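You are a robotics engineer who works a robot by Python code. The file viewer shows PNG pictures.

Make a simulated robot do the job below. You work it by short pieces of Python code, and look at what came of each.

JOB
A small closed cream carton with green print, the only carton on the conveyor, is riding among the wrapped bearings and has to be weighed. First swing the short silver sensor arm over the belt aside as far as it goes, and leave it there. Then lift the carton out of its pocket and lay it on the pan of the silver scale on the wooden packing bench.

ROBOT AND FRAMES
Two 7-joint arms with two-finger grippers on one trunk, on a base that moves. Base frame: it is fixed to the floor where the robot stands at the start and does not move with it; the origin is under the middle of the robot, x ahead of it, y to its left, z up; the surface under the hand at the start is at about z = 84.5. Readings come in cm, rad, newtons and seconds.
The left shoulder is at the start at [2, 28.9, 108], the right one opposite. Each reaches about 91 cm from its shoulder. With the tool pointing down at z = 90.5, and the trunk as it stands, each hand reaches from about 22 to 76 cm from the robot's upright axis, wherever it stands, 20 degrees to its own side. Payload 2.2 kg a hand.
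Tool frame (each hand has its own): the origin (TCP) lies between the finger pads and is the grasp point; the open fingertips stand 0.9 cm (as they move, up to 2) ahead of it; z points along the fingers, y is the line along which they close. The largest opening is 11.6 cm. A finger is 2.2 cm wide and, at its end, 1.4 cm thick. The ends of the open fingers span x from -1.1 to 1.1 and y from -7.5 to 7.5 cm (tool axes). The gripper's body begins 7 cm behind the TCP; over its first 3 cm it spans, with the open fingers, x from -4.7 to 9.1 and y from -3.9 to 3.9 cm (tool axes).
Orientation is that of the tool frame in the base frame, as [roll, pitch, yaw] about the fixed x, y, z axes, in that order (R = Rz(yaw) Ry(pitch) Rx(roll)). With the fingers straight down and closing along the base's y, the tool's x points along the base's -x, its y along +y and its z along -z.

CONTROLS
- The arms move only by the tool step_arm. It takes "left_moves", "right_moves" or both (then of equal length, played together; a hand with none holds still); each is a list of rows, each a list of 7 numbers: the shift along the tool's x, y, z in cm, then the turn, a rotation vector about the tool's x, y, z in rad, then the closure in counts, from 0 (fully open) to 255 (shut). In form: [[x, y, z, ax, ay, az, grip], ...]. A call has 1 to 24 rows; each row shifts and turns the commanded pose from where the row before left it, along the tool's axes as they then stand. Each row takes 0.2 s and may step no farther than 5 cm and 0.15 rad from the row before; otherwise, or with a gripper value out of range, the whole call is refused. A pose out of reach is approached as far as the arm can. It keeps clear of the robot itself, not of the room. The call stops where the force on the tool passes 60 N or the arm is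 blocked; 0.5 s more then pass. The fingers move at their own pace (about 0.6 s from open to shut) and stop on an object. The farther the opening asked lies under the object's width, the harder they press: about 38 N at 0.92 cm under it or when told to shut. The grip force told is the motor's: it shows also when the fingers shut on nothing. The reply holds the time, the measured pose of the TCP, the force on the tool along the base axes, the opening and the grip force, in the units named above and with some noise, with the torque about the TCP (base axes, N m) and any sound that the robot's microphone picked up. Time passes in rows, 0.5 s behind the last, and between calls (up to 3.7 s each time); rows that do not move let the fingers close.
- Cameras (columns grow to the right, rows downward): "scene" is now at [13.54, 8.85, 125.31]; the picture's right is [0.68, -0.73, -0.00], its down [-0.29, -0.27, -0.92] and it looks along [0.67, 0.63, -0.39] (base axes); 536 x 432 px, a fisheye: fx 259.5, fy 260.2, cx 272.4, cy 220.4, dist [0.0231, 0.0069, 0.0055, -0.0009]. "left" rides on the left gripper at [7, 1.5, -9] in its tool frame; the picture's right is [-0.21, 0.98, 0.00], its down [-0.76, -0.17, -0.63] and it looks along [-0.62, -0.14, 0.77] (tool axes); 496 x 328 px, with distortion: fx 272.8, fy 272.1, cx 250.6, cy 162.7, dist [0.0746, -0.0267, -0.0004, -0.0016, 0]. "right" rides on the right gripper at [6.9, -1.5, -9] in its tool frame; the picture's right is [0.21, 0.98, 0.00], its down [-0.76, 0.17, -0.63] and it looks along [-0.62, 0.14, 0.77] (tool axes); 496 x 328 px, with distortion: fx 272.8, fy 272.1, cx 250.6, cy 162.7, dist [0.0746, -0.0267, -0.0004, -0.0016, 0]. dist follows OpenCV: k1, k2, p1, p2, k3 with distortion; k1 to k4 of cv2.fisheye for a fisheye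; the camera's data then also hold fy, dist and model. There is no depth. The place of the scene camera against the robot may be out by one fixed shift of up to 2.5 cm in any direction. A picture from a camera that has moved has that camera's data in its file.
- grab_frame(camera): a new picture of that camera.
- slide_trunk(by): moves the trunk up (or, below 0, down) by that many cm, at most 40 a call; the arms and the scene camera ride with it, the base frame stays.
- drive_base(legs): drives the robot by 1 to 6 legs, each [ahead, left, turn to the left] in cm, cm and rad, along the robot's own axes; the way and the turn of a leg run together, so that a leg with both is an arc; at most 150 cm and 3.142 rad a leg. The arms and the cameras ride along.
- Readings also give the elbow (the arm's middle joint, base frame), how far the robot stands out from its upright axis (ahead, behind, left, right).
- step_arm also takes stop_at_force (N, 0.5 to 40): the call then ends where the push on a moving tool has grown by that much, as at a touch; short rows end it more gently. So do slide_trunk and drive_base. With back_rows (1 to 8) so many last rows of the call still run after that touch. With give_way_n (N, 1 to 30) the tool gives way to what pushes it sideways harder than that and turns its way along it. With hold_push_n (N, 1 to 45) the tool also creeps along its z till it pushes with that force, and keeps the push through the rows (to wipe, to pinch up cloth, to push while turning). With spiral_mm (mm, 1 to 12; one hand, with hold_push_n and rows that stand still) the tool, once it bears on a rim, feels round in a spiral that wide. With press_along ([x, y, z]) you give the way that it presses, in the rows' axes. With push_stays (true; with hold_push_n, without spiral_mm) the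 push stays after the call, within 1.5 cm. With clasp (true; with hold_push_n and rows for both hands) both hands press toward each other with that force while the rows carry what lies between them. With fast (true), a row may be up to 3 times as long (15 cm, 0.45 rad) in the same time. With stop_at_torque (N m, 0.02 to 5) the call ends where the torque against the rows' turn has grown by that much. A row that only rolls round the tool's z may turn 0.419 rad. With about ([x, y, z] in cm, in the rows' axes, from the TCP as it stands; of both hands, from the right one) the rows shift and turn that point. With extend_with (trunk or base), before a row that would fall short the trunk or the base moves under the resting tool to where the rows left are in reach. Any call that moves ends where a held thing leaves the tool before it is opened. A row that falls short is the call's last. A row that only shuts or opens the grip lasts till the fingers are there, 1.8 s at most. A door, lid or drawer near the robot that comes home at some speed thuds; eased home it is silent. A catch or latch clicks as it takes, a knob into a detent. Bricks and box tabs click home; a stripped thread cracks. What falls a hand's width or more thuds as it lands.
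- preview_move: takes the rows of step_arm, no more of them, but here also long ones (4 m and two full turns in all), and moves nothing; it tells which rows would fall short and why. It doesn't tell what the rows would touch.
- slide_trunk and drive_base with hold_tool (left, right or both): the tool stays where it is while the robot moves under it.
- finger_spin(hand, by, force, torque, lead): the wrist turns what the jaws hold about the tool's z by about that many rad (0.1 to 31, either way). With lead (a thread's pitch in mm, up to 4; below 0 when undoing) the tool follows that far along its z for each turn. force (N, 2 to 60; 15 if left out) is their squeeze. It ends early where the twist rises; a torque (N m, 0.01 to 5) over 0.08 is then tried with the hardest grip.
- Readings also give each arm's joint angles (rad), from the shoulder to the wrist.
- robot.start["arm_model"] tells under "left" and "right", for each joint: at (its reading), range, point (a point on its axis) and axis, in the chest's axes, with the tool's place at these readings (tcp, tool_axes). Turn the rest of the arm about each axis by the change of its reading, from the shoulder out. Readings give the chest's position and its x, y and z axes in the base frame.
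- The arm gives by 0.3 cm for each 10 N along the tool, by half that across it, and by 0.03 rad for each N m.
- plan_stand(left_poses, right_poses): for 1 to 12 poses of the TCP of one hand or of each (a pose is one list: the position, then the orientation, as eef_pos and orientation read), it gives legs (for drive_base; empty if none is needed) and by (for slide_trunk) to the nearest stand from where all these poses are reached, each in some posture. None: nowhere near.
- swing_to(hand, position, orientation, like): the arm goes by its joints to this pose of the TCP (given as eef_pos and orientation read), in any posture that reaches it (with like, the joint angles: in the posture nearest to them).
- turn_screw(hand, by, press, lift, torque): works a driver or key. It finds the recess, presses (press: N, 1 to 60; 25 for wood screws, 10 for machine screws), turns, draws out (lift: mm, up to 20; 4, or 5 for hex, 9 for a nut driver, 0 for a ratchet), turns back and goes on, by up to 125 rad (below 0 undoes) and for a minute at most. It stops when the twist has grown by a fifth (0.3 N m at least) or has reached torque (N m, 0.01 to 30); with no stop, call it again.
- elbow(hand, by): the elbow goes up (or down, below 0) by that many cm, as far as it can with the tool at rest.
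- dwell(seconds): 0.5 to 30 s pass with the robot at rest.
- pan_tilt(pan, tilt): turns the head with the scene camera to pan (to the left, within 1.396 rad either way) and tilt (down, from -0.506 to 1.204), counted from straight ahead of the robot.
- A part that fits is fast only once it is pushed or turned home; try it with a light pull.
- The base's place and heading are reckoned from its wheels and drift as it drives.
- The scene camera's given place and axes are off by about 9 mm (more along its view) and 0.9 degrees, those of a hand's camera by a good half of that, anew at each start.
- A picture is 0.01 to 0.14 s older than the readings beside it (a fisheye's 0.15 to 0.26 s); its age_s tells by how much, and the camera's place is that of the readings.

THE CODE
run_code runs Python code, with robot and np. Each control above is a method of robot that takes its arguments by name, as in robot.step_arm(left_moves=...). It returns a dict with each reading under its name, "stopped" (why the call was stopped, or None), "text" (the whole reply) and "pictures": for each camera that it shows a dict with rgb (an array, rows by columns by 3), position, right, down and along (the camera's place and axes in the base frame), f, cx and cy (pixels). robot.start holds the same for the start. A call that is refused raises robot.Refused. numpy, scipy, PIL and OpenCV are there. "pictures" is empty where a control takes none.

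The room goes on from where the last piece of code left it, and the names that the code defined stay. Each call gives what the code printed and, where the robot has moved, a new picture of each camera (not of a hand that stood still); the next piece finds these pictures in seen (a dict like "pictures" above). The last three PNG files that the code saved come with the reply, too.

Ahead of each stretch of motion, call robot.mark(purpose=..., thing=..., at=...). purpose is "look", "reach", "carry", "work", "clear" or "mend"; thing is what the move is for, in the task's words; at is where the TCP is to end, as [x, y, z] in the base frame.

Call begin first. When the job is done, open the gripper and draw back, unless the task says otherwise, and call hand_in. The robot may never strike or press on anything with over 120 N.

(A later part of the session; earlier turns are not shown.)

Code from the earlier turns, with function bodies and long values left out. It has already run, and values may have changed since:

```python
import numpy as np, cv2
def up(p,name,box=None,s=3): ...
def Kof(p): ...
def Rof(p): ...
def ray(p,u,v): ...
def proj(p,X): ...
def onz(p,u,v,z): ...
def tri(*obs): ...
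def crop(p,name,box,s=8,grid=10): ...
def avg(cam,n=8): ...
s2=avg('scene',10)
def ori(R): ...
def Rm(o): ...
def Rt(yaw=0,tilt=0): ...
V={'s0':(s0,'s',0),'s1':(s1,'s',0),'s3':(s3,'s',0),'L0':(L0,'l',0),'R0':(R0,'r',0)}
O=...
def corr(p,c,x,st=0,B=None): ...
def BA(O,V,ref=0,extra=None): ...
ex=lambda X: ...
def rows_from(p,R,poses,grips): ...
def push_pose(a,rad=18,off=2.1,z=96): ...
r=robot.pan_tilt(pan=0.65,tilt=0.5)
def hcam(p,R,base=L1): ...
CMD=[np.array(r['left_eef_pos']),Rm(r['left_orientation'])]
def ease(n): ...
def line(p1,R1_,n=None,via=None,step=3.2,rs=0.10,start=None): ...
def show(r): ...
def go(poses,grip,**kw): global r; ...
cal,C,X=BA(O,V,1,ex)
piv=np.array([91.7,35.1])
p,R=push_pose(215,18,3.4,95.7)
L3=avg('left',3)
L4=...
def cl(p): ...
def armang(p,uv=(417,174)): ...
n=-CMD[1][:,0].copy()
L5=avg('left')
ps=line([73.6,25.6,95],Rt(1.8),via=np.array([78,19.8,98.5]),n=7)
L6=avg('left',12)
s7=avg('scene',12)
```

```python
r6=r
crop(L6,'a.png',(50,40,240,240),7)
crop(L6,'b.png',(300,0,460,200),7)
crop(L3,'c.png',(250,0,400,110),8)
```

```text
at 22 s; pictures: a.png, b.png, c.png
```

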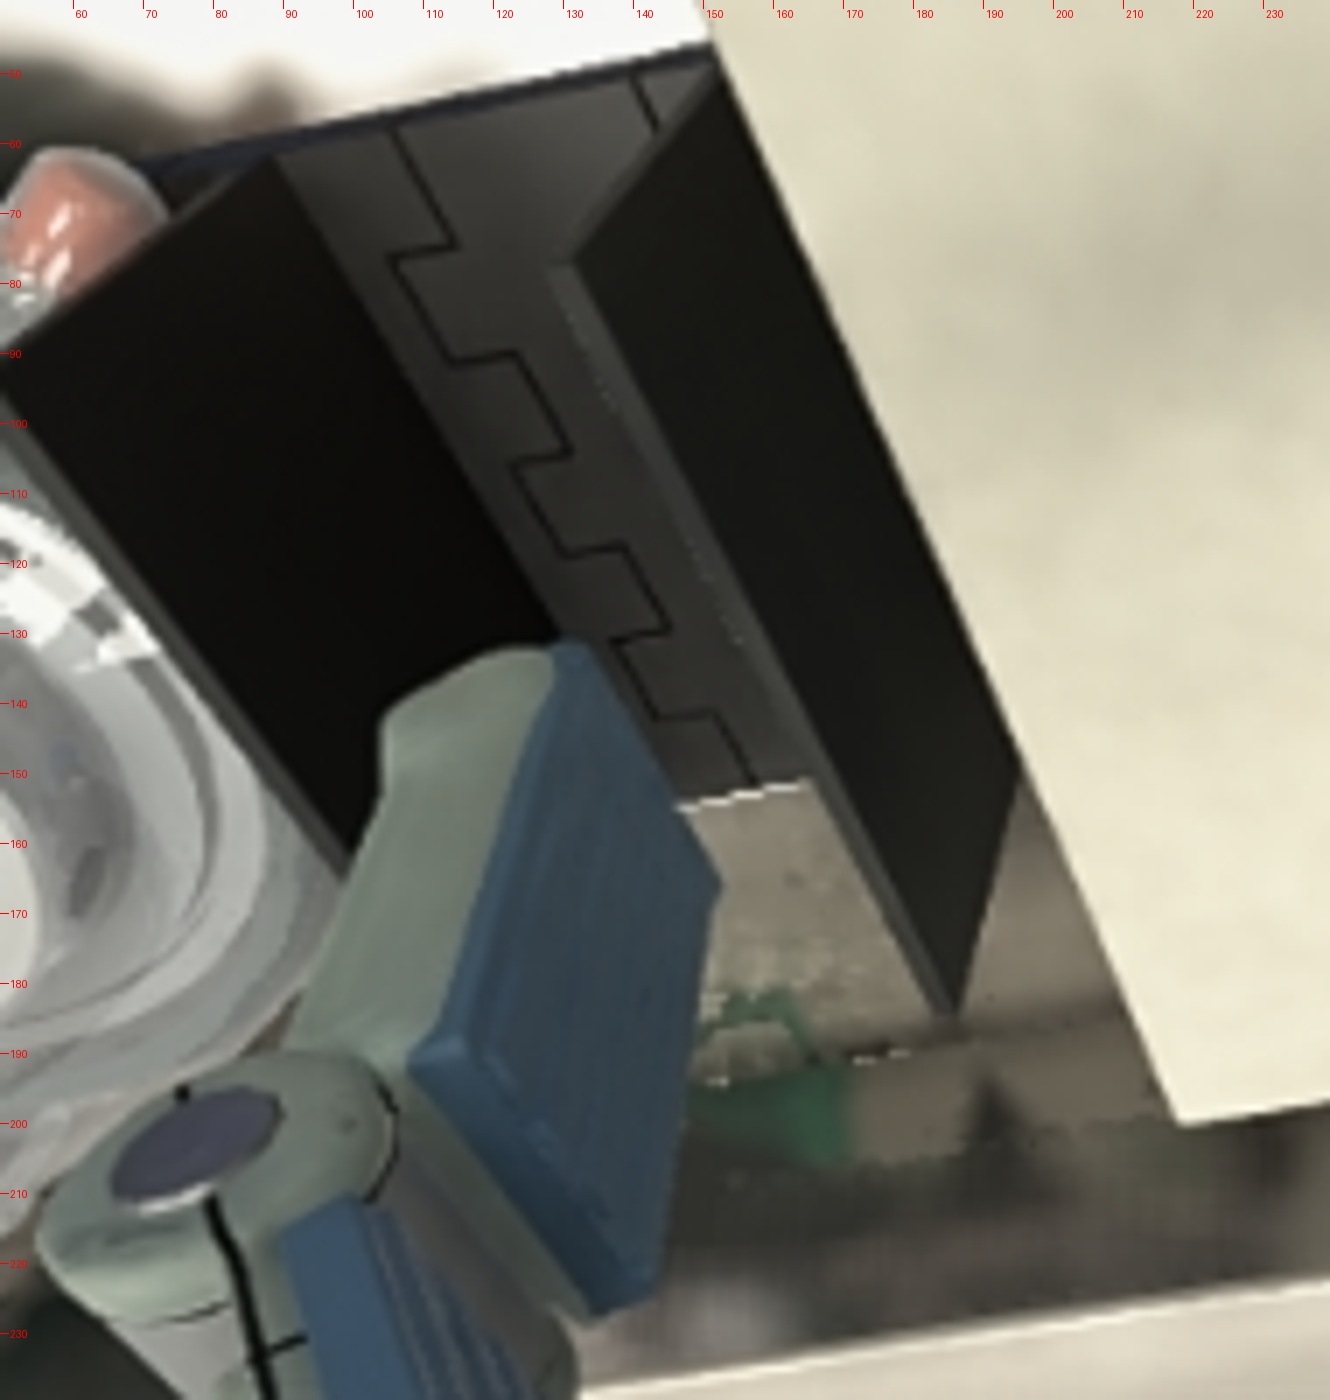

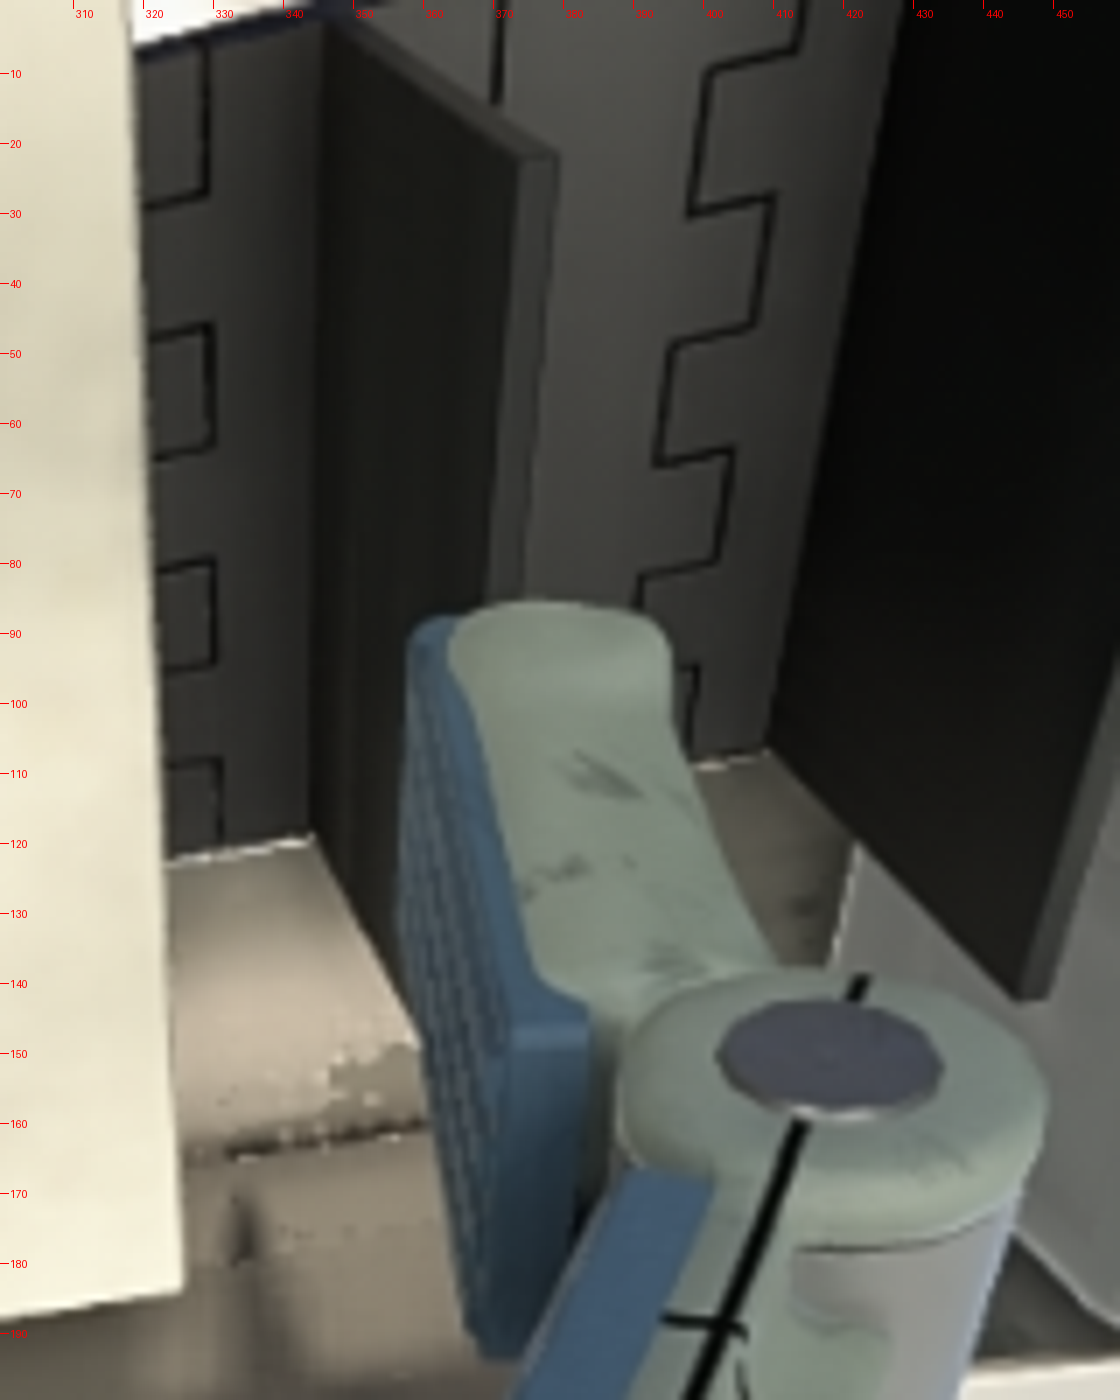

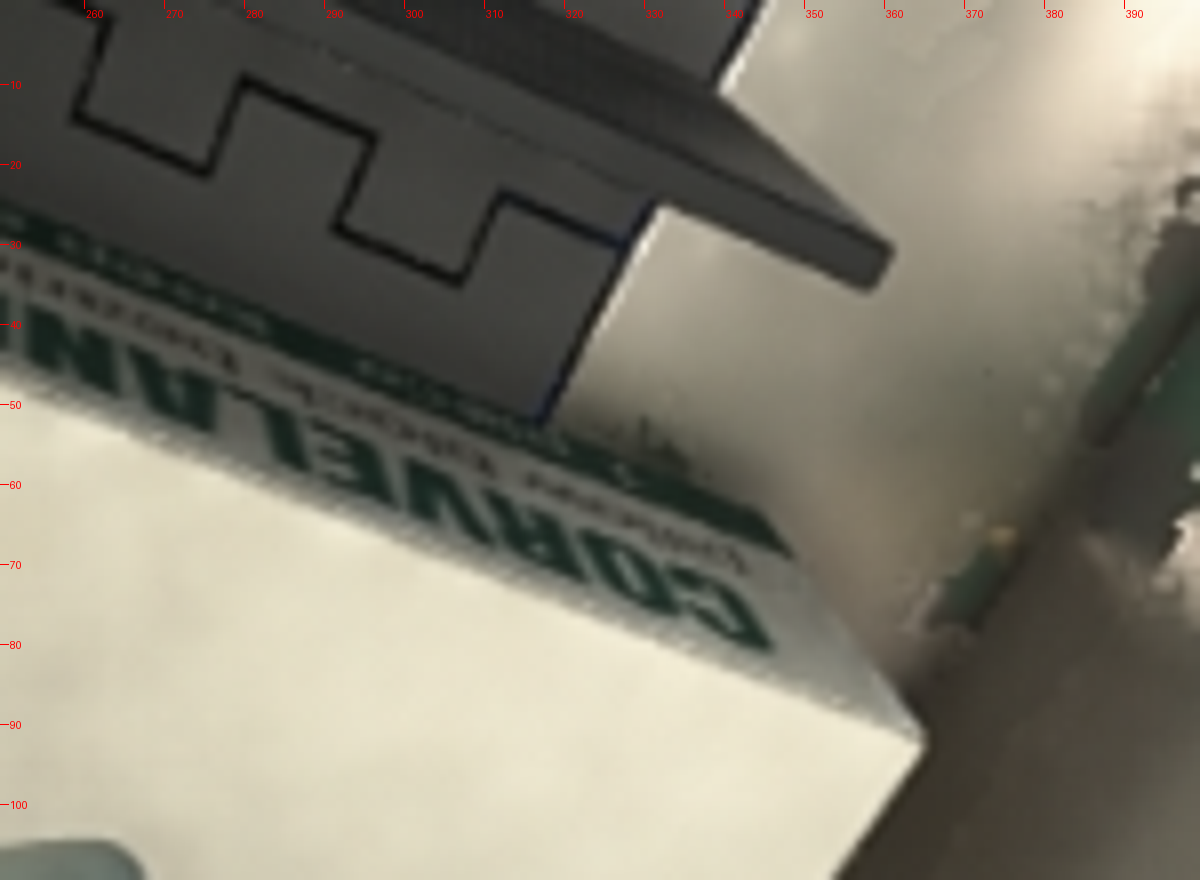

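```python
V.update({'L3':(L3,'l',1),'L6':(L6,'l',1)})
add={'fl':dict(L3=(365.3,92),L6=(326,183.5)),'fr':dict(L6=(218,200.3)),'nr':dict(L3=(90.7,125.7)),
'flL':dict(L3=(359.8,33.3)),'flR':dict(L6=(185,184.5)),'flRn':dict(L6=(129.7,77)),'flRb':dict(L6=(151,48.5))}
for k in add:O[k].update(add[k])
O['flLn']=dict(L6=(376.5,21.5),L1=(355.3,17))
O['flb']=dict(L3=(344,63),L2=(331.5,93.5),L0=(254,212))
O.pop('flb')
cal,C,X=BA(O,V,1,ex)
T=np.array(r6['left_eef_pos']);RT=Rm(r6['left_orientation'])
def tool(P):return RT.T@(P-T)
def onx(c,u,v,x):
    o,d=ray(c,u,v);o=tool(o);d=RT.T@d;return o+d*(x-o[0])/d[0]
for nm,c in(('cal',C['L6']),('raw',L6)):
    print(nm)
    for l,uv,x in (('R tip in',(133,131.5),1.1),('R tip in far',(152.5,166),-1.1),('R out',(104,142),1.1),('R out2',(103,156),1.1),('R out3',(91,189),1.1),('R padtop',(118,190),1.1),('R hub',(77.5,203),1.3),('L tip in',(358,90),1.1),('L tip far',(356,132),-1.1),('L out',(395,91),1.1),('L out2',(396,104),1.1),('L out3',(410,137),1.1),('L padtop',(372,147),1.1),('L hub',(418,150.5),1.3)):
        print(' ',l,onx(c,*uv,x))
    for l,uv,z in (('cart R',(152.5,48),X['fl'][2]),('cart R',(218,200.3),X['fl'][2]),('cart L',(319.5,30),X['fl'][2]),('cart L',(326,183.5),X['fl'][2]),('flR',(131.5,76.5),X['flR'][2]),('flR',(186.5,184),X['flR'][2]),('flL',(373.7,22),X['flR'][2]),('flL',(369,86),X['flR'][2])):
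        print(' ',l,tool(onz(c,*uv,z)),onz(c,*uv,z))
```

```text
[ 0.74  0.56 -0.13  0.01  0.01 -0.01  0.27  0.17 -0.07  0.    0.   -0.   -0.21 -0.15 -0.11  0.   -0.    0.01 -0.89  0.19 -1.52  0.15  0.3   0.  ]
nl [66.22 29.58 89.29] {'s1': 0.6, 's0': 0.7, 'L0': 0.1, 's3': 0.3, 's4': 0.4}
nr [66.55 21.16 89.29] {'s1': 0.7, 's0': 0.6, 'L0': 0.7, 's3': 0.6, 's4': 0.6, 'L1': 0.2, 'L2': 1.4, 'L3': 0.5}
fl [81.6  30.09 89.3 ] {'s1': 0.4, 's0': 0.1, 'L0': 0.1, 's3': 0.6, 's4': 0.7, 'L1': 0.5, 'L2': 0.6, 'L3': 0.2, 'L6': 0.6}
fr [81.93 21.68 89.29] {'s1': 0.2, 's0': 0.1, 'R0': 0.5, 's3': 0.2, 's4': 0.7, 'L1': 0.5, 'L6': 0.4}
tipL [74.01 24.13 96.06] {'s1': 0.2, 's0': 0.8, 'L0': 1.1, 's3': 0.4, 'L1': 0.4, 's4': 0.9}
tipR [75.16 22.63 96.07] {'s1': 0.2, 's0': 0.8, 'L0': 0.9, 's3': 0.1, 'L1': 0.3, 's4': 0.7}
tie [82.54 28.87 96.12] {'s1': 0.3, 's0': 0.8, 'L0': 0.4, 's3': 0.5, 'L1': 0.5, 's4': 0.8, 'L2': 0.1}
piv [90.95 35.18 96.66] {'s1': 0.7, 's0': 0.3, 's3': 0.7, 'L2': 0.1, 's4': 0.8}
sc1 [60.26 30.79 85.07] {'s1': 0.6, 's0': 0.6, 'L0': 0.9, 'R0': 0.4, 's3': 0.4, 's4': 1.0}
sc2 [61.19  4.69 85.1 ] {'s1': 0.2, 's3': 0.5, 'R0': 0.6, 'L1': 0.1, 'L2': 0.1, 's4': 0.5, 'R1': 0.1}
sc3 [ 62.05 -20.23  85.11] {'s1': 0.2, 's3': 0.6, 'R0': 0.6, 'L1': 0.6, 's4': 0.9, 'R1': 0.3}
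sc4 [52.49 16.35 78.55] {'s1': 0.1, 's3': 0.5, 'R0': 0.5, 'L0': 0.2, 's0': 0.8, 's4': 0.5}
brg [74.96  9.36 89.8 ] {'s1': 0.1, 's0': 0.4, 'L0': 0.4, 'R0': 0.9, 's3': 0.3, 'L1': 0.8, 's4': 1.2, 'R1': 1.6}
start [42.61  5.49 82.66] {'s1': 0.5, 's3': 0.0, 'L0': 0.9, 's0': 0.8, 's4': 0.9}
dl [53.16  8.   85.74] {'s1': 1.6, 's3': 1.3, 'R0': 0.8, 'L0': 0.7}
dr [54.11 -9.66 85.53] {'s1': 0.8, 's3': 0.9, 'R0': 1.3}
lab [52.59 19.33 74.23] {'s1': 0.6, 's3': 0.4, 'L0': 0.4, 'R0': 0.8}
wc [ 92.25 -13.02  95.85] {'s1': 0.6, 'R0': 0.4, 'L1': 0.4, 's4': 1.3, 'R1': 1.1}
flL [79.21 32.66 89.4 ] {'L1': 0.2, 'L2': 0.4, 'L0': 0.3, 's4': 0.9, 'L3': 0.2}
flR [79.48 19.87 89.62] {'L1': 0.9, 'L0': 0.6, 's4': 0.7, 'L6': 0.0}
flRn [71.36 19.46 89.26] {'L1': 0.9, 'L0': 0.3, 'R0': 0.7, 'L2': 1.3, 'L6': 0.6}
flRb [71.27 19.41 84.67] {'L1': 0.8, 'R0': 0.2, 'L2': 0.5, 'L6': 0.2}
brk [74.19 24.12 92.88] {'L1': 0.6, 'L0': 0.5, 'L2': 0.5}
brk2 [77.22 26.39 92.98] {'L1': 0.9, 'L0': 0.3, 'L2': 0.4}
flLn [70.87 32.4  89.43] {'L6': 0.2, 'L1': 0.7}
cal
  R tip in [ 1.1  -5.25  1.98]
  R tip in far [-1.1  -5.31  2.01]
  R out [ 1.1  -6.49  1.47]
  R out2 [ 1.1  -6.01  0.28]
  R out3 [ 1.1  -5.52 -1.83]
  R padtop [ 1.1  -4.35 -2.14]
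  R hub [ 1.3  -5.44 -2.71]
  L tip in [1.1  5.08 1.83]
  L tip far [-1.1   5.1   1.91]
  L out [1.1  6.27 1.14]
  L out2 [1.1  5.94 0.18]
  L out3 [ 1.1   5.56 -1.88]
  L padtop [ 1.1   4.37 -2.07]
  L hub [ 1.3   5.35 -2.8 ]
  cart R [ 3.62 -4.14  5.65] [70.14 21.28 89.3 ]
  cart R [-8.13 -4.15  5.72] [81.89 21.7  89.3 ]
  cart L [2.7  4.29 5.68] [70.76 29.74 89.3 ]
  cart L [-8.09  4.25  5.75] [81.54 30.1  89.3 ]
  flR [ 2.56 -5.75  5.33] [71.26 19.72 89.62]
  flR [-5.63 -5.76  5.38] [79.45 20.   89.62]
  flL [2.56 6.75 5.37] [70.8  32.2  89.62]
  flL [-0.68  6.76  5.39] [74.04 32.33 89.62]
raw
  R tip in [ 1.1  -5.75  2.48]
  R tip in far [-1.1  -5.75  2.42]
  R out [ 1.1  -7.03  1.97]
  R out2 [ 1.1  -6.53  0.73]
  R out3 [ 1.1  -6.02 -1.45]
  R padtop [ 1.1  -4.81 -1.77]
  R hub [ 1.3  -5.95 -2.35]
  L tip in [1.1  4.87 2.22]
  L tip far [-1.1   4.86  2.25]
  L out [1.1  6.08 1.51]
  L out2 [1.1  5.75 0.53]
  L out3 [ 1.1   5.35 -1.57]
  L padtop [ 1.1   4.15 -1.75]
  L hub [ 1.3   5.15 -2.5 ]
  cart R [ 3.83 -4.35  5.65] [69.95 21.07 89.3 ]
  cart R [-7.79 -4.42  5.72] [81.56 21.42 89.3 ]
  cart L [2.87 3.99 5.68] [70.6  29.43 89.3 ]
  cart L [-7.8   3.89  5.75] [81.26 29.73 89.3 ]
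  flR [ 2.79 -5.94  5.32] [71.04 19.52 89.62]
  flR [-5.31 -6.    5.37] [79.14 19.75 89.62]
  flL [2.73 6.41 5.37] [70.65 31.86 89.62]
  flL [-0.48  6.41  5.39] [73.86 31.97 89.62]
at 22 s; pictures: none, as the robot has not moved
```

```python
robot.mark(purpose='reach',thing='cream carton',at=[74.05,26.03,88.6])
go(line([74.05,26.03,91.9],Rt(1.95),n=3),58)
r7=r;L7=avg('left',12);up(L7,'a.png',None,3);crop(L7,'b.png',(70,60,230,240),7)
```

```text
stopped: None cmd [74.05 26.03 91.9 ] [-3.142, 0.0, -3.108]
t: 23.2
left_eef_pos: [73.95, 25.87, 91.8]
left_orientation: [3.137, 0.003, -3.105]
left_ft_force: [-1.3, -0.5, -0.4]
left_moment: [0.04, -0.02, -0.02]
left_opening: 8.82
left_gripper_force: 0.1
left_joint angles: [2.48, 0.084, -0.321, 1.717, 0.183, -0.77, -0.101]
left_elbow: [47.87, 22.64, 134.43]
left joints allow a turn about the tool's z of: [3.84, -3.142]
robot x, y, heading: [12.34, -0.91, -0.298]
stands out: [56.4, 31.4, 49.6, 35.0]
chest position: [13.19, -0.91, 107.76]
at 23 s; pictures: scene, left, a.png, b.png
```

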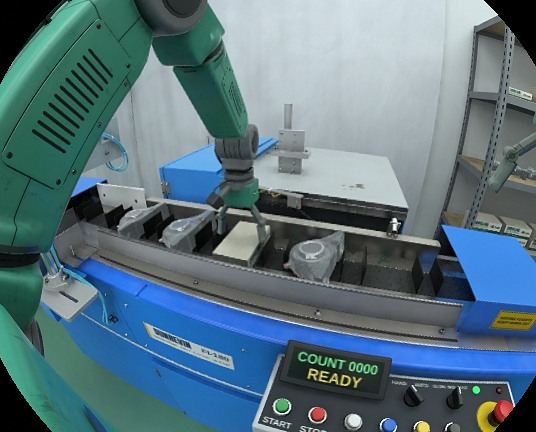

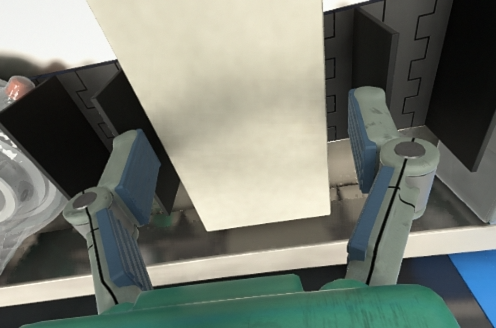

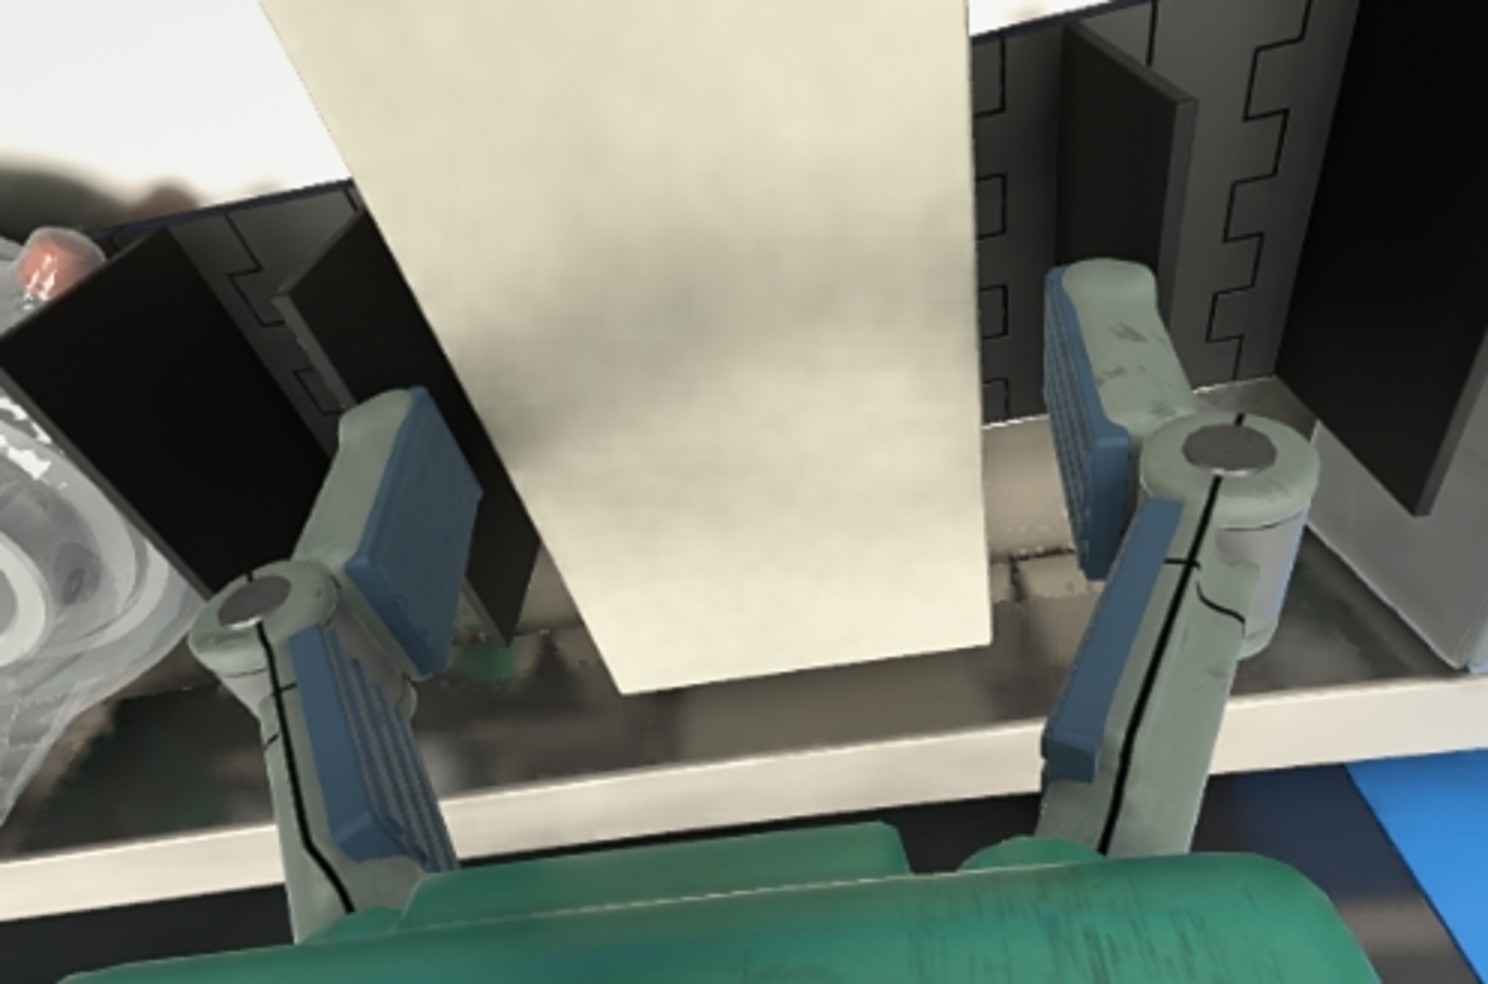

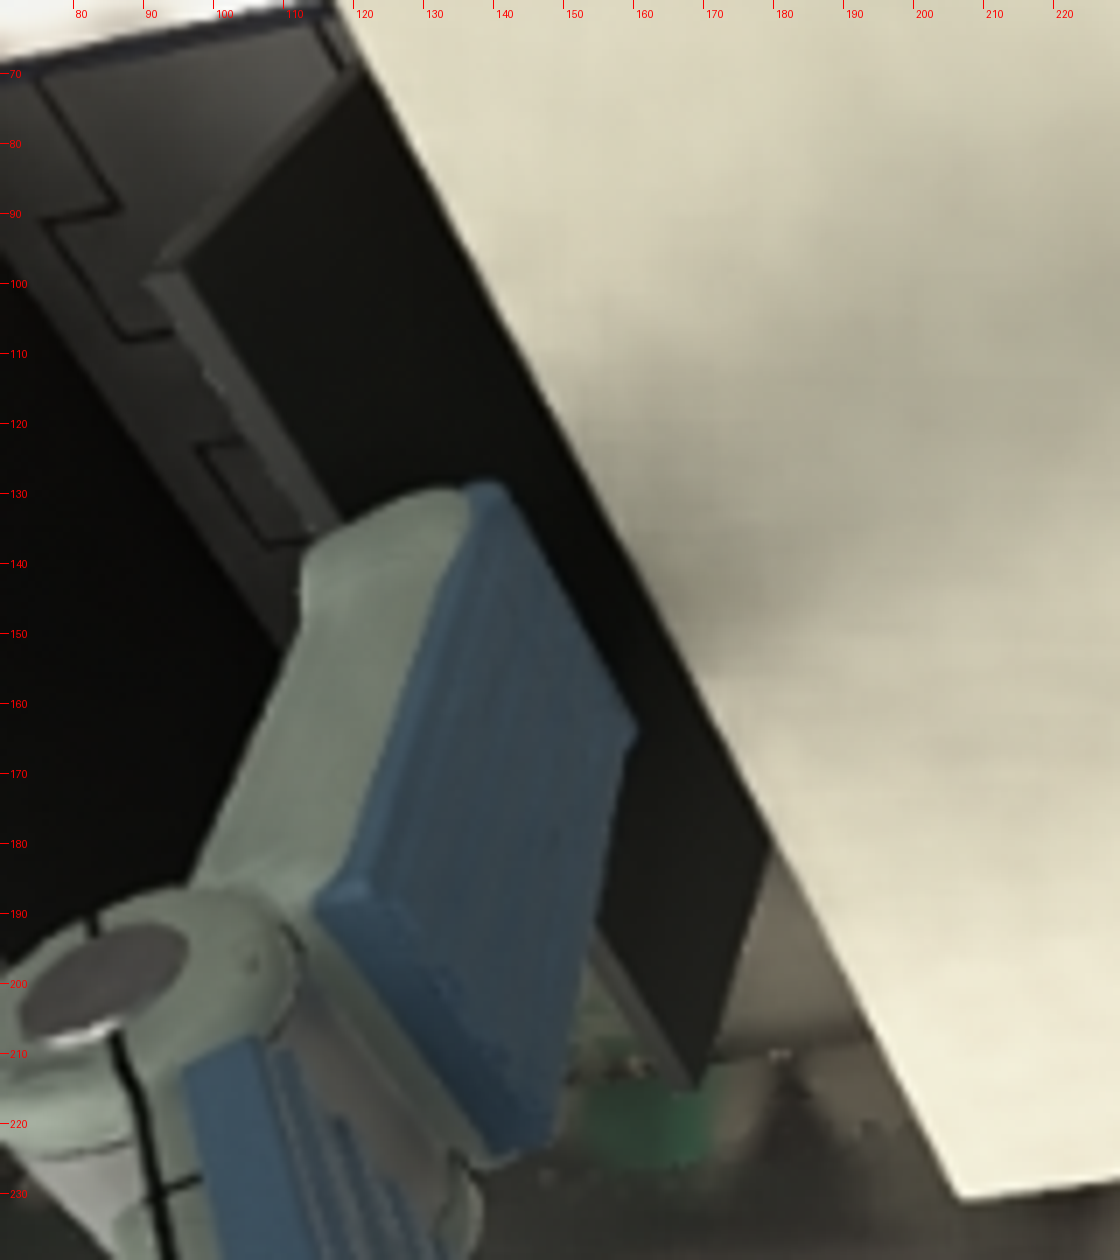

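```python
T=np.array(r7['left_eef_pos']);RT=Rm(r7['left_orientation']);c=cl(L7)
for l,uv,x in (('R tip in',(141.5,129),1.1),('R far',(160.5,164),-1.1),('R out',(112.5,139),1.1),('R out x.9',(112.5,139),.9),('L in',(348.3,90),1.1),('L out',(385.3,91),1.1)):
    print(l,onx(c,*uv,x))
for l,uv,z in (('cart R',(122,69),89.3),('cart R',(206.5,231.3),89.3),('cart L',(323.3,12),89.3),('cart L',(330,214),89.3),('flR',(95.5,97.5),89.45),('flR',(170,215),89.45),('flL',(392,34),89.45)):
    print(l,tool(onz(c,*uv,z)),onz(c,*uv,z))
```

```text
R tip in [ 1.1  -4.81  1.99]
R far [-1.1  -4.83  1.96]
R out [ 1.1  -6.1   1.53]
R out x.9 [ 0.9  -6.36  1.89]
L in [1.1  4.82 1.93]
L out [1.1  6.06 1.23]
cart R [ 3.78 -4.5   2.47] [70.34 21.24 89.3 ]
cart R [-7.86 -4.54  2.5 ] [81.98 21.63 89.3 ]
cart L [4.19 3.98 2.51] [69.63 29.71 89.3 ]
cart L [-7.83  3.93  2.54] [81.64 30.1  89.3 ]
flR [ 2.87 -6.21  2.31] [71.32 19.57 89.45]
flR [-5.5  -6.21  2.34] [79.68 19.88 89.45]
flL [2.86 6.53 2.37] [70.86 32.3  89.45]
at 23 s; pictures: none, as the robot has not moved
```

```python
R=Rt(1.95)
go([(np.array([74.1,26.15,z]),R) for z in (91.4,90.7,90.0,89.3,88.6)],58,stop_at_force=12)
if not r['stopped']:
    go([(CMD[0],R)]*2,105)
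L8=avg('left',6);up(L8,'a.png',None,3);crop(avg('scene',6),'b.png',(180,150,320,290),8)
```

```text
stopped: stopped in row 5 (left hand): the force on the tool changed by as much as was asked; the commanded pose now lies on the row's line, as far along as the tool got cmd [73.9  26.   89.44] [3.137, 0.003, -3.105]
t: 25.2
left_eef_pos: [73.9, 26.0, 89.44]
left_orientation: [3.137, 0.003, -3.105]
left_ft_force: [-1.5, -2.1, 0.2]
left_moment: [-0.03, -0.04, 0.03]
left_opening: 8.82
left_gripper_force: 0.4
left_joint angles: [2.436, 0.099, -0.311, 1.723, 0.185, -0.719, -0.105]
left_elbow: [49.24, 22.85, 133.54]
left joints allow a turn about the tool's z of: [3.84, -3.665]
robot x, y, heading: [12.34, -0.91, -0.298]
stands out: [56.4, 31.4, 49.8, 35.1]
chest position: [13.17, -0.96, 107.76]
stopped in row 5 (left hand): the force on the tool changed by as much as was asked; the commanded pose now lies on the row's line, as far along as the tool got
at 25 s; pictures: scene, left, a.png, b.png
```

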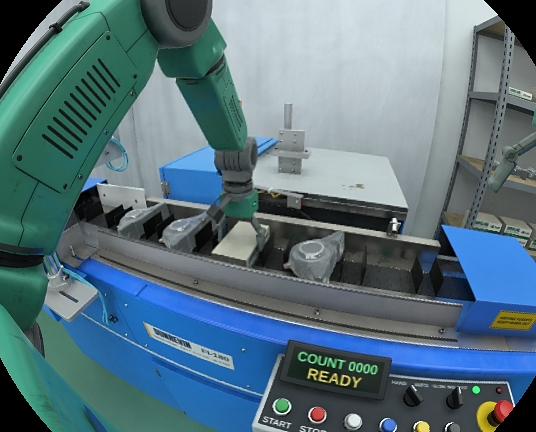

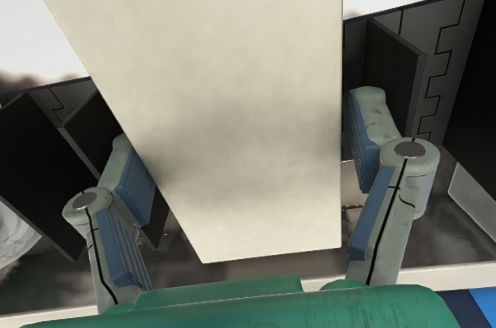

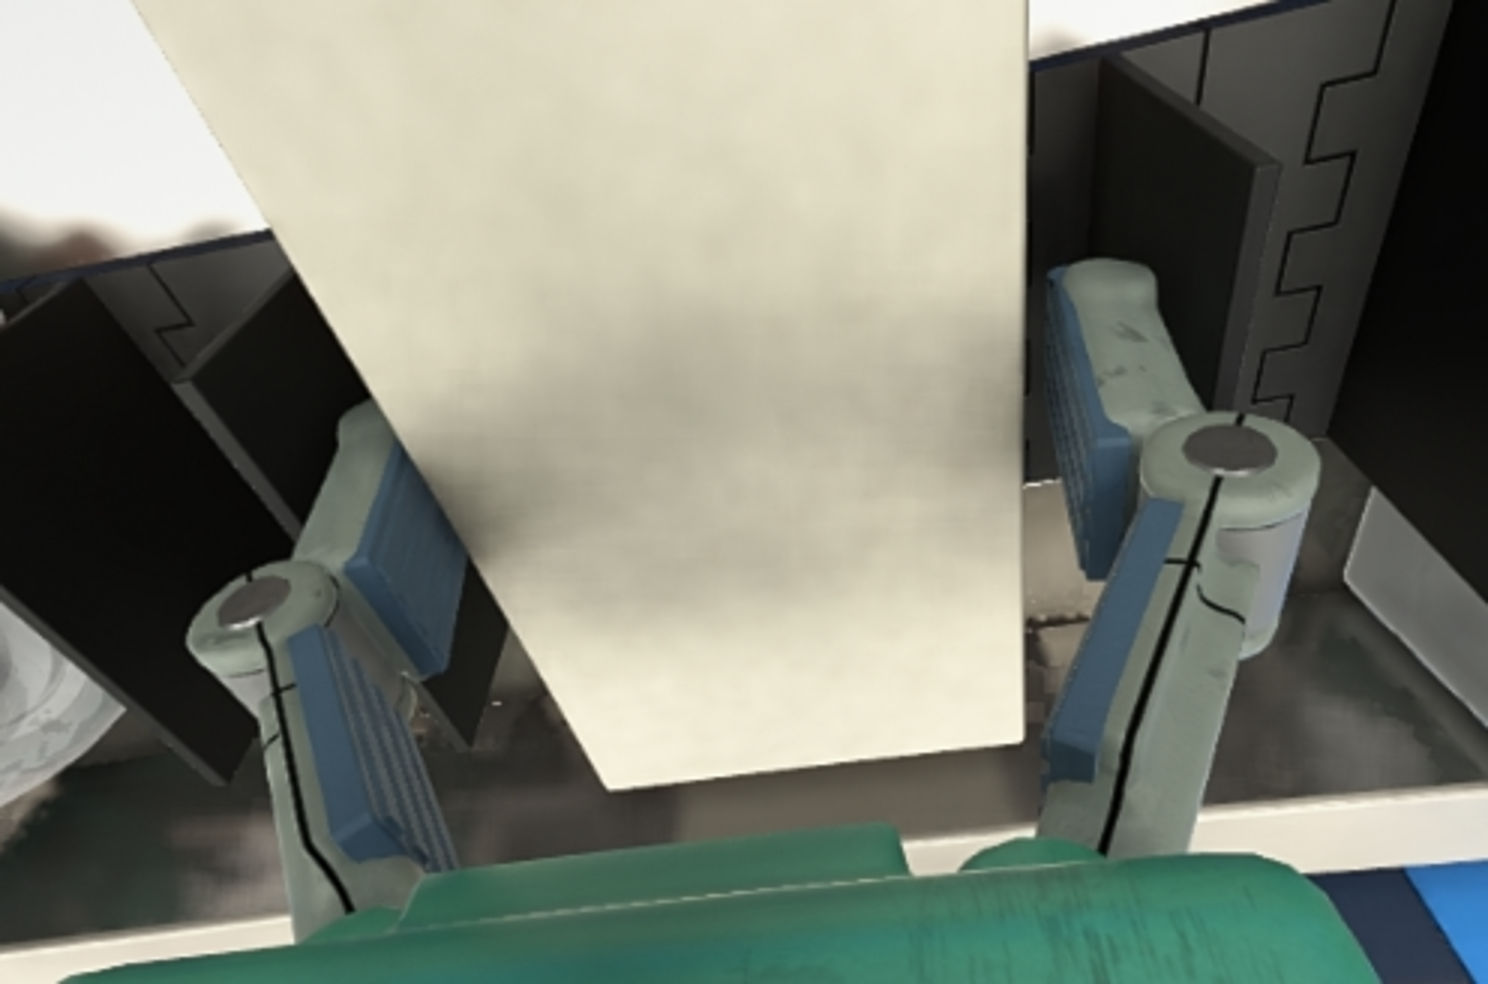

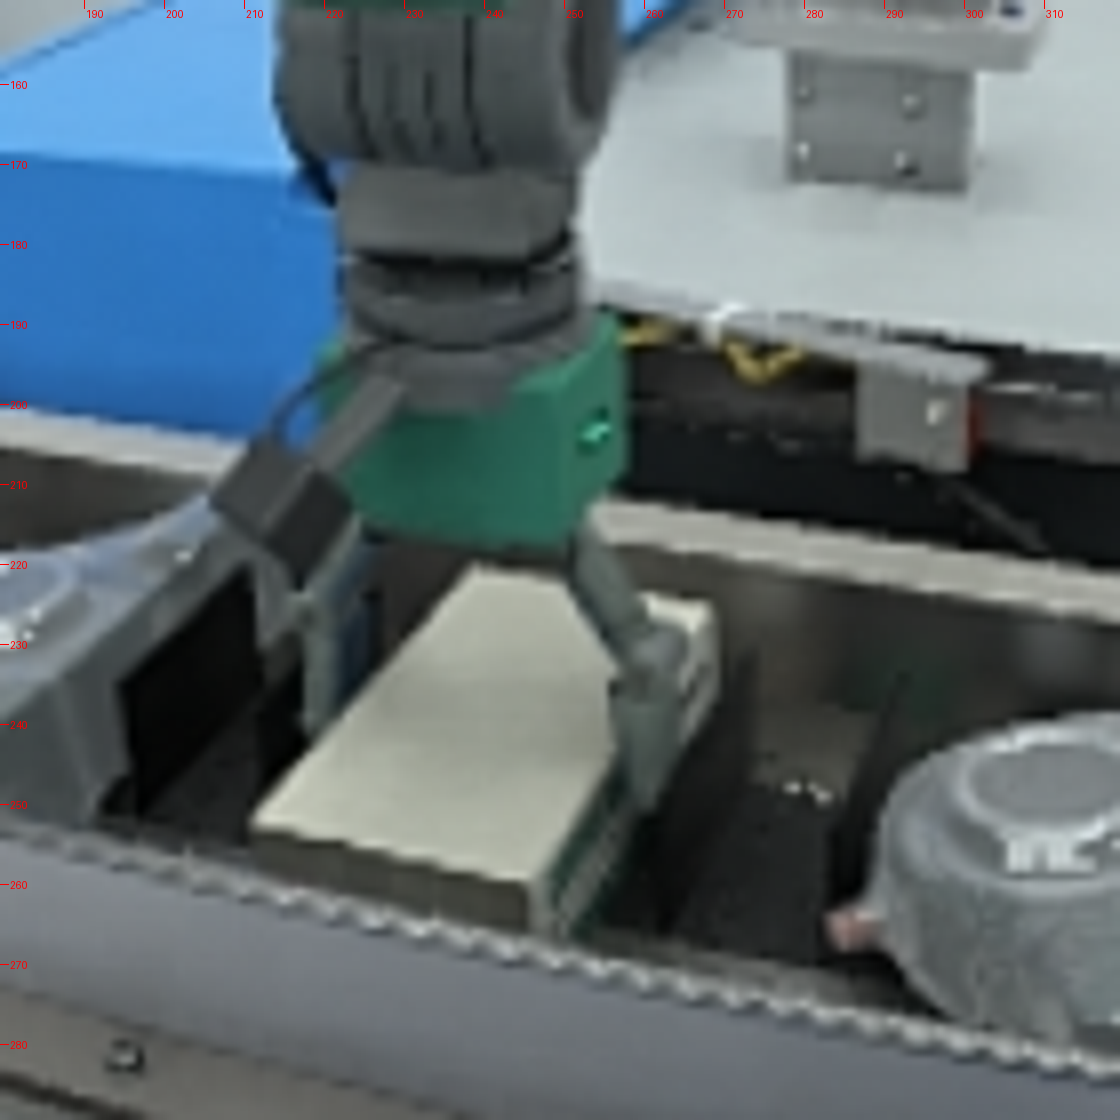

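```python
go([(CMD[0],CMD[1])]*2,100)
L9=avg('left',4);r9=r
if r['left_gripper_force']>15 and r['left_opening']>7.5:
    robot.mark(purpose='carry',thing='cream carton',at=[73.9,26,97])
    go(line([73.9,26.0,97],CMD[1],n=6),100)
L10=avg('left',6);up(L9,'c.png',None,2);up(L10,'a.png',None,2);crop(avg('scene',6),'b.png',(180,150,320,290),8)
```

```text
stopped: None cmd [73.9  26.   89.44] [3.137, 0.003, -3.105]
t: 26.4
left_eef_pos: [73.92, 25.96, 89.48]
left_orientation: [3.139, 0.001, -3.105]
left_ft_force: [-1.1, -1.6, 3.1]
left_mean force: [-0.05, -1.67, 0.88]
left_moment: [0.03, 0.28, 0.03]
left_opening: 8.34
left_gripper_force: 38.1
left_joint angles: [2.436, 0.101, -0.309, 1.719, 0.187, -0.723, -0.105]
left_elbow: [49.24, 22.85, 133.54]
left joints allow a turn about the tool's z of: [3.84, -3.665]
robot x, y, heading: [12.34, -0.92, -0.298]
stands out: [56.4, 31.4, 49.5, 35.1]
chest position: [13.16, -0.97, 107.76]
stopped: None cmd [73.9 26.  97. ] [3.137, 0.003, -3.105]
t: 28.0
left_eef_pos: [73.83, 26.12, 96.95]
left_orientation: [3.137, 0.001, -3.105]
left_ft_force: [0.4, 0.6, -7.5]
left_moment: [0.0, 0.0, -0.03]
left_opening: 8.34
left_gripper_force: 38.0
left_joint angles: [2.567, 0.066, -0.34, 1.686, 0.162, -0.89, -0.087]
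left_elbow: [45.25, 22.97, 136.62]
left joints allow a turn about the tool's z of: [3.84, -2.793]
robot x, y, heading: [12.34, -0.92, -0.298]
stands out: [56.2, 31.4, 49.6, 34.9]
chest position: [13.16, -0.83, 107.76]
at 28 s; pictures: scene, left, c.png, a.png, b.png
```

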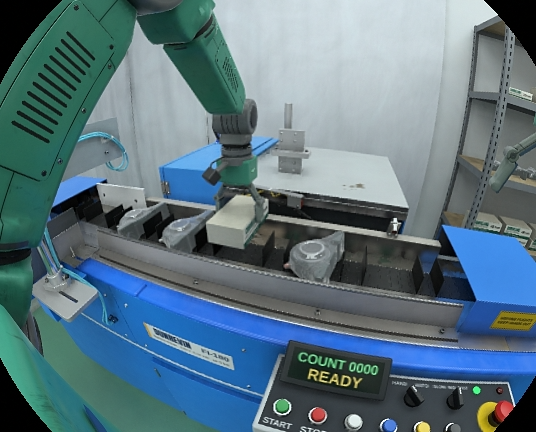

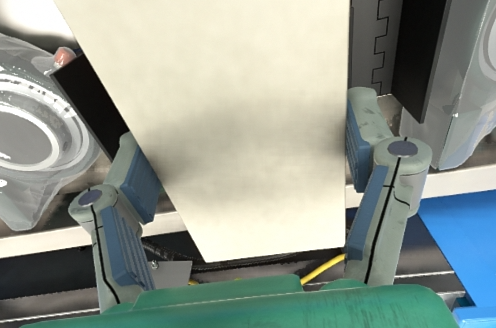

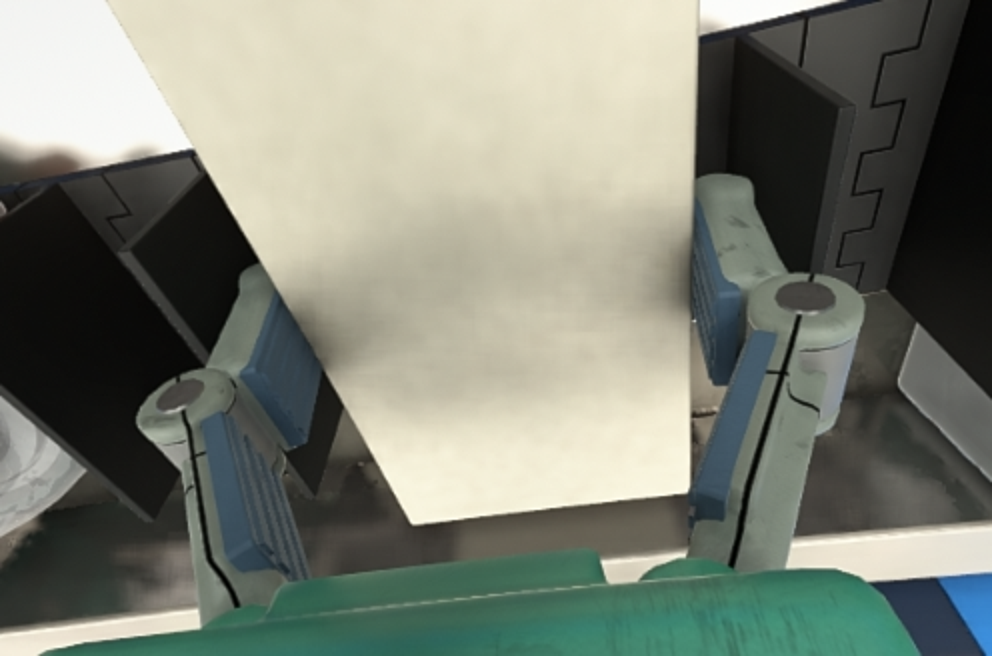

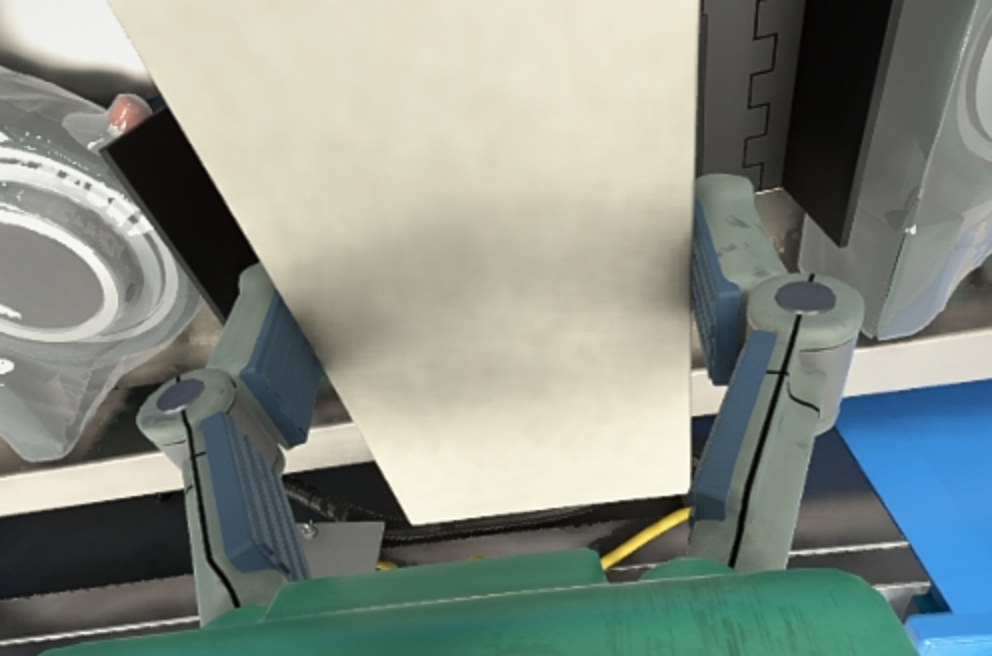

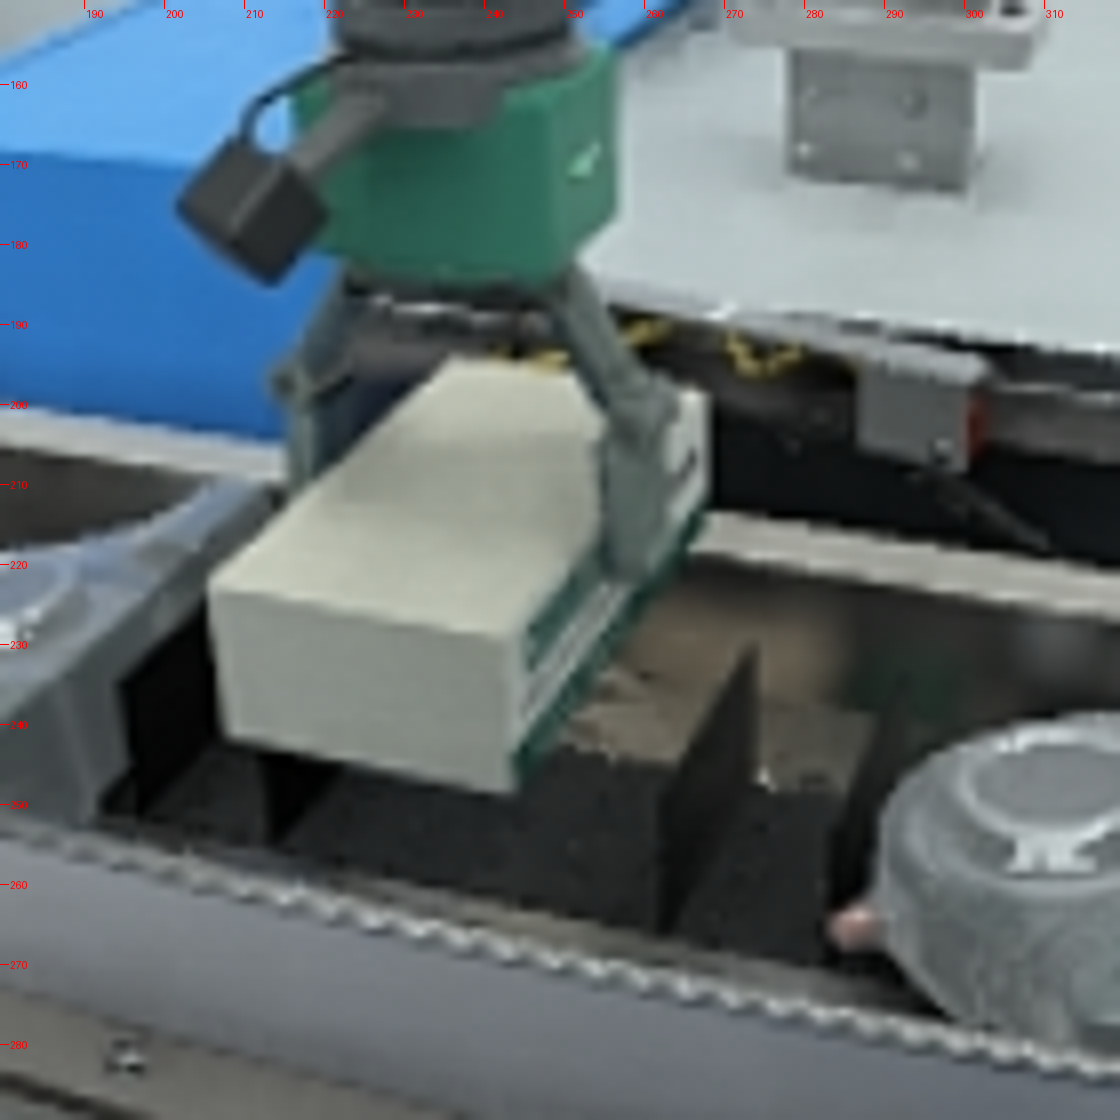

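```python
def leg(cur,tgt):
    th=tgt[2]-cur[2];c,s=np.cos(cur[2]),np.sin(cur[2]);d=np.array([[c,s],[-s,c]])@(np.array(tgt[:2])-cur[:2])
    Vm=np.eye(2) if abs(th)<1e-6 else np.array([[np.sin(th),np.cos(th)-1],[1-np.cos(th),np.sin(th)]])/th
    return [float(a) for a in np.r_[np.linalg.solve(Vm,d),th]]
c2=corr(s2,'s',cal,0);print(onz(c2,216.5,292,0),[(onz(c2,189,176.5,z),onz(c2,520,229,z)) for z in (86,88,90)])
robot.mark(purpose='carry',thing='cream carton',at=[48,-148,99])
go(line([66.2,10.8,108],Rt(-17),via=np.array([73,24,106]),n=9),100)
if not r['stopped'] and r['left_opening']>8:
    r=robot.pan_tilt(pan=0.2,tilt=0.4)
    lg=leg(np.array(r['robot x, y, heading']),[6,-45,-1.5]);print(lg)
    # keep the arc's bulge away from the control panel: two legs
    cur=np.array(r['robot x, y, heading']);mid=np.array([4,-14,-1.0]);end=np.array([8,-52,-1.5])
    legs=[leg(cur,mid),leg(mid,end)];print(legs)
    r=robot.drive_base(legs=legs);show(r)
s8=avg('scene',10);up(s8,'a.png',None,2.5)
```

```text
[ 113.99 -130.43    0.  ] [(array([ 130.89, -132.9 ,   86.  ]), array([ -63.74, -139.13,   86.  ])), (array([ 124.34, -126.38,   88.  ]), array([ -59.88, -132.28,   88.  ])), (array([ 117.78, -119.87,   90.  ]), array([ -56.03, -125.43,   90.  ]))]
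stopped: None cmd [ 66.2  10.8 108. ] [-3.142, 0.0, 2.845]
t: 30.3
left_eef_pos: [66.31, 10.81, 108.08]
left_orientation: [3.14, 0.003, 2.844]
left_ft_force: [-0.4, 0.5, -8.3]
left_moment: [0.05, 0.02, 0.03]
left_opening: 8.34
left_gripper_force: 38.0
left_joint angles: [2.834, -0.143, -0.077, 1.74, 0.176, -1.101, -0.106]
left_elbow: [34.77, 17.22, 141.33]
left joints allow a turn about the tool's z of: [3.84, -0.873]
robot x, y, heading: [12.33, -0.92, -0.298]
stands out: [52.5, 31.4, 35.5, 35.1]
chest position: [13.08, -0.93, 107.87]
[32.48401606137107, -34.43981522721746, -1.202]
[[1.2934790636101283, -15.791530168295301, -0.702], [37.71433680523348, -8.272211283789519, -0.5]]
t: 36.2
left_eef_pos: [39.19, -97.78, 108.02]
left_orientation: [-3.141, 0.001, 1.651]
left_ft_force: [0.2, 0.5, -7.9]
left_moment: [0.01, 0.0, -0.02]
left_opening: 8.34
left_gripper_force: 37.5
left_joint angles: [2.834, -0.141, -0.077, 1.742, 0.175, -1.1, -0.106]
left_elbow: [33.61, -66.34, 141.5]
robot x, y, heading: [8.3, -52.45, -1.495]
stands out: [52.5, 30.8, 35.5, 35.1]
chest position: [8.66, -52.89, 107.99]
at 36 s; pictures: scene, right, left, a.png
```

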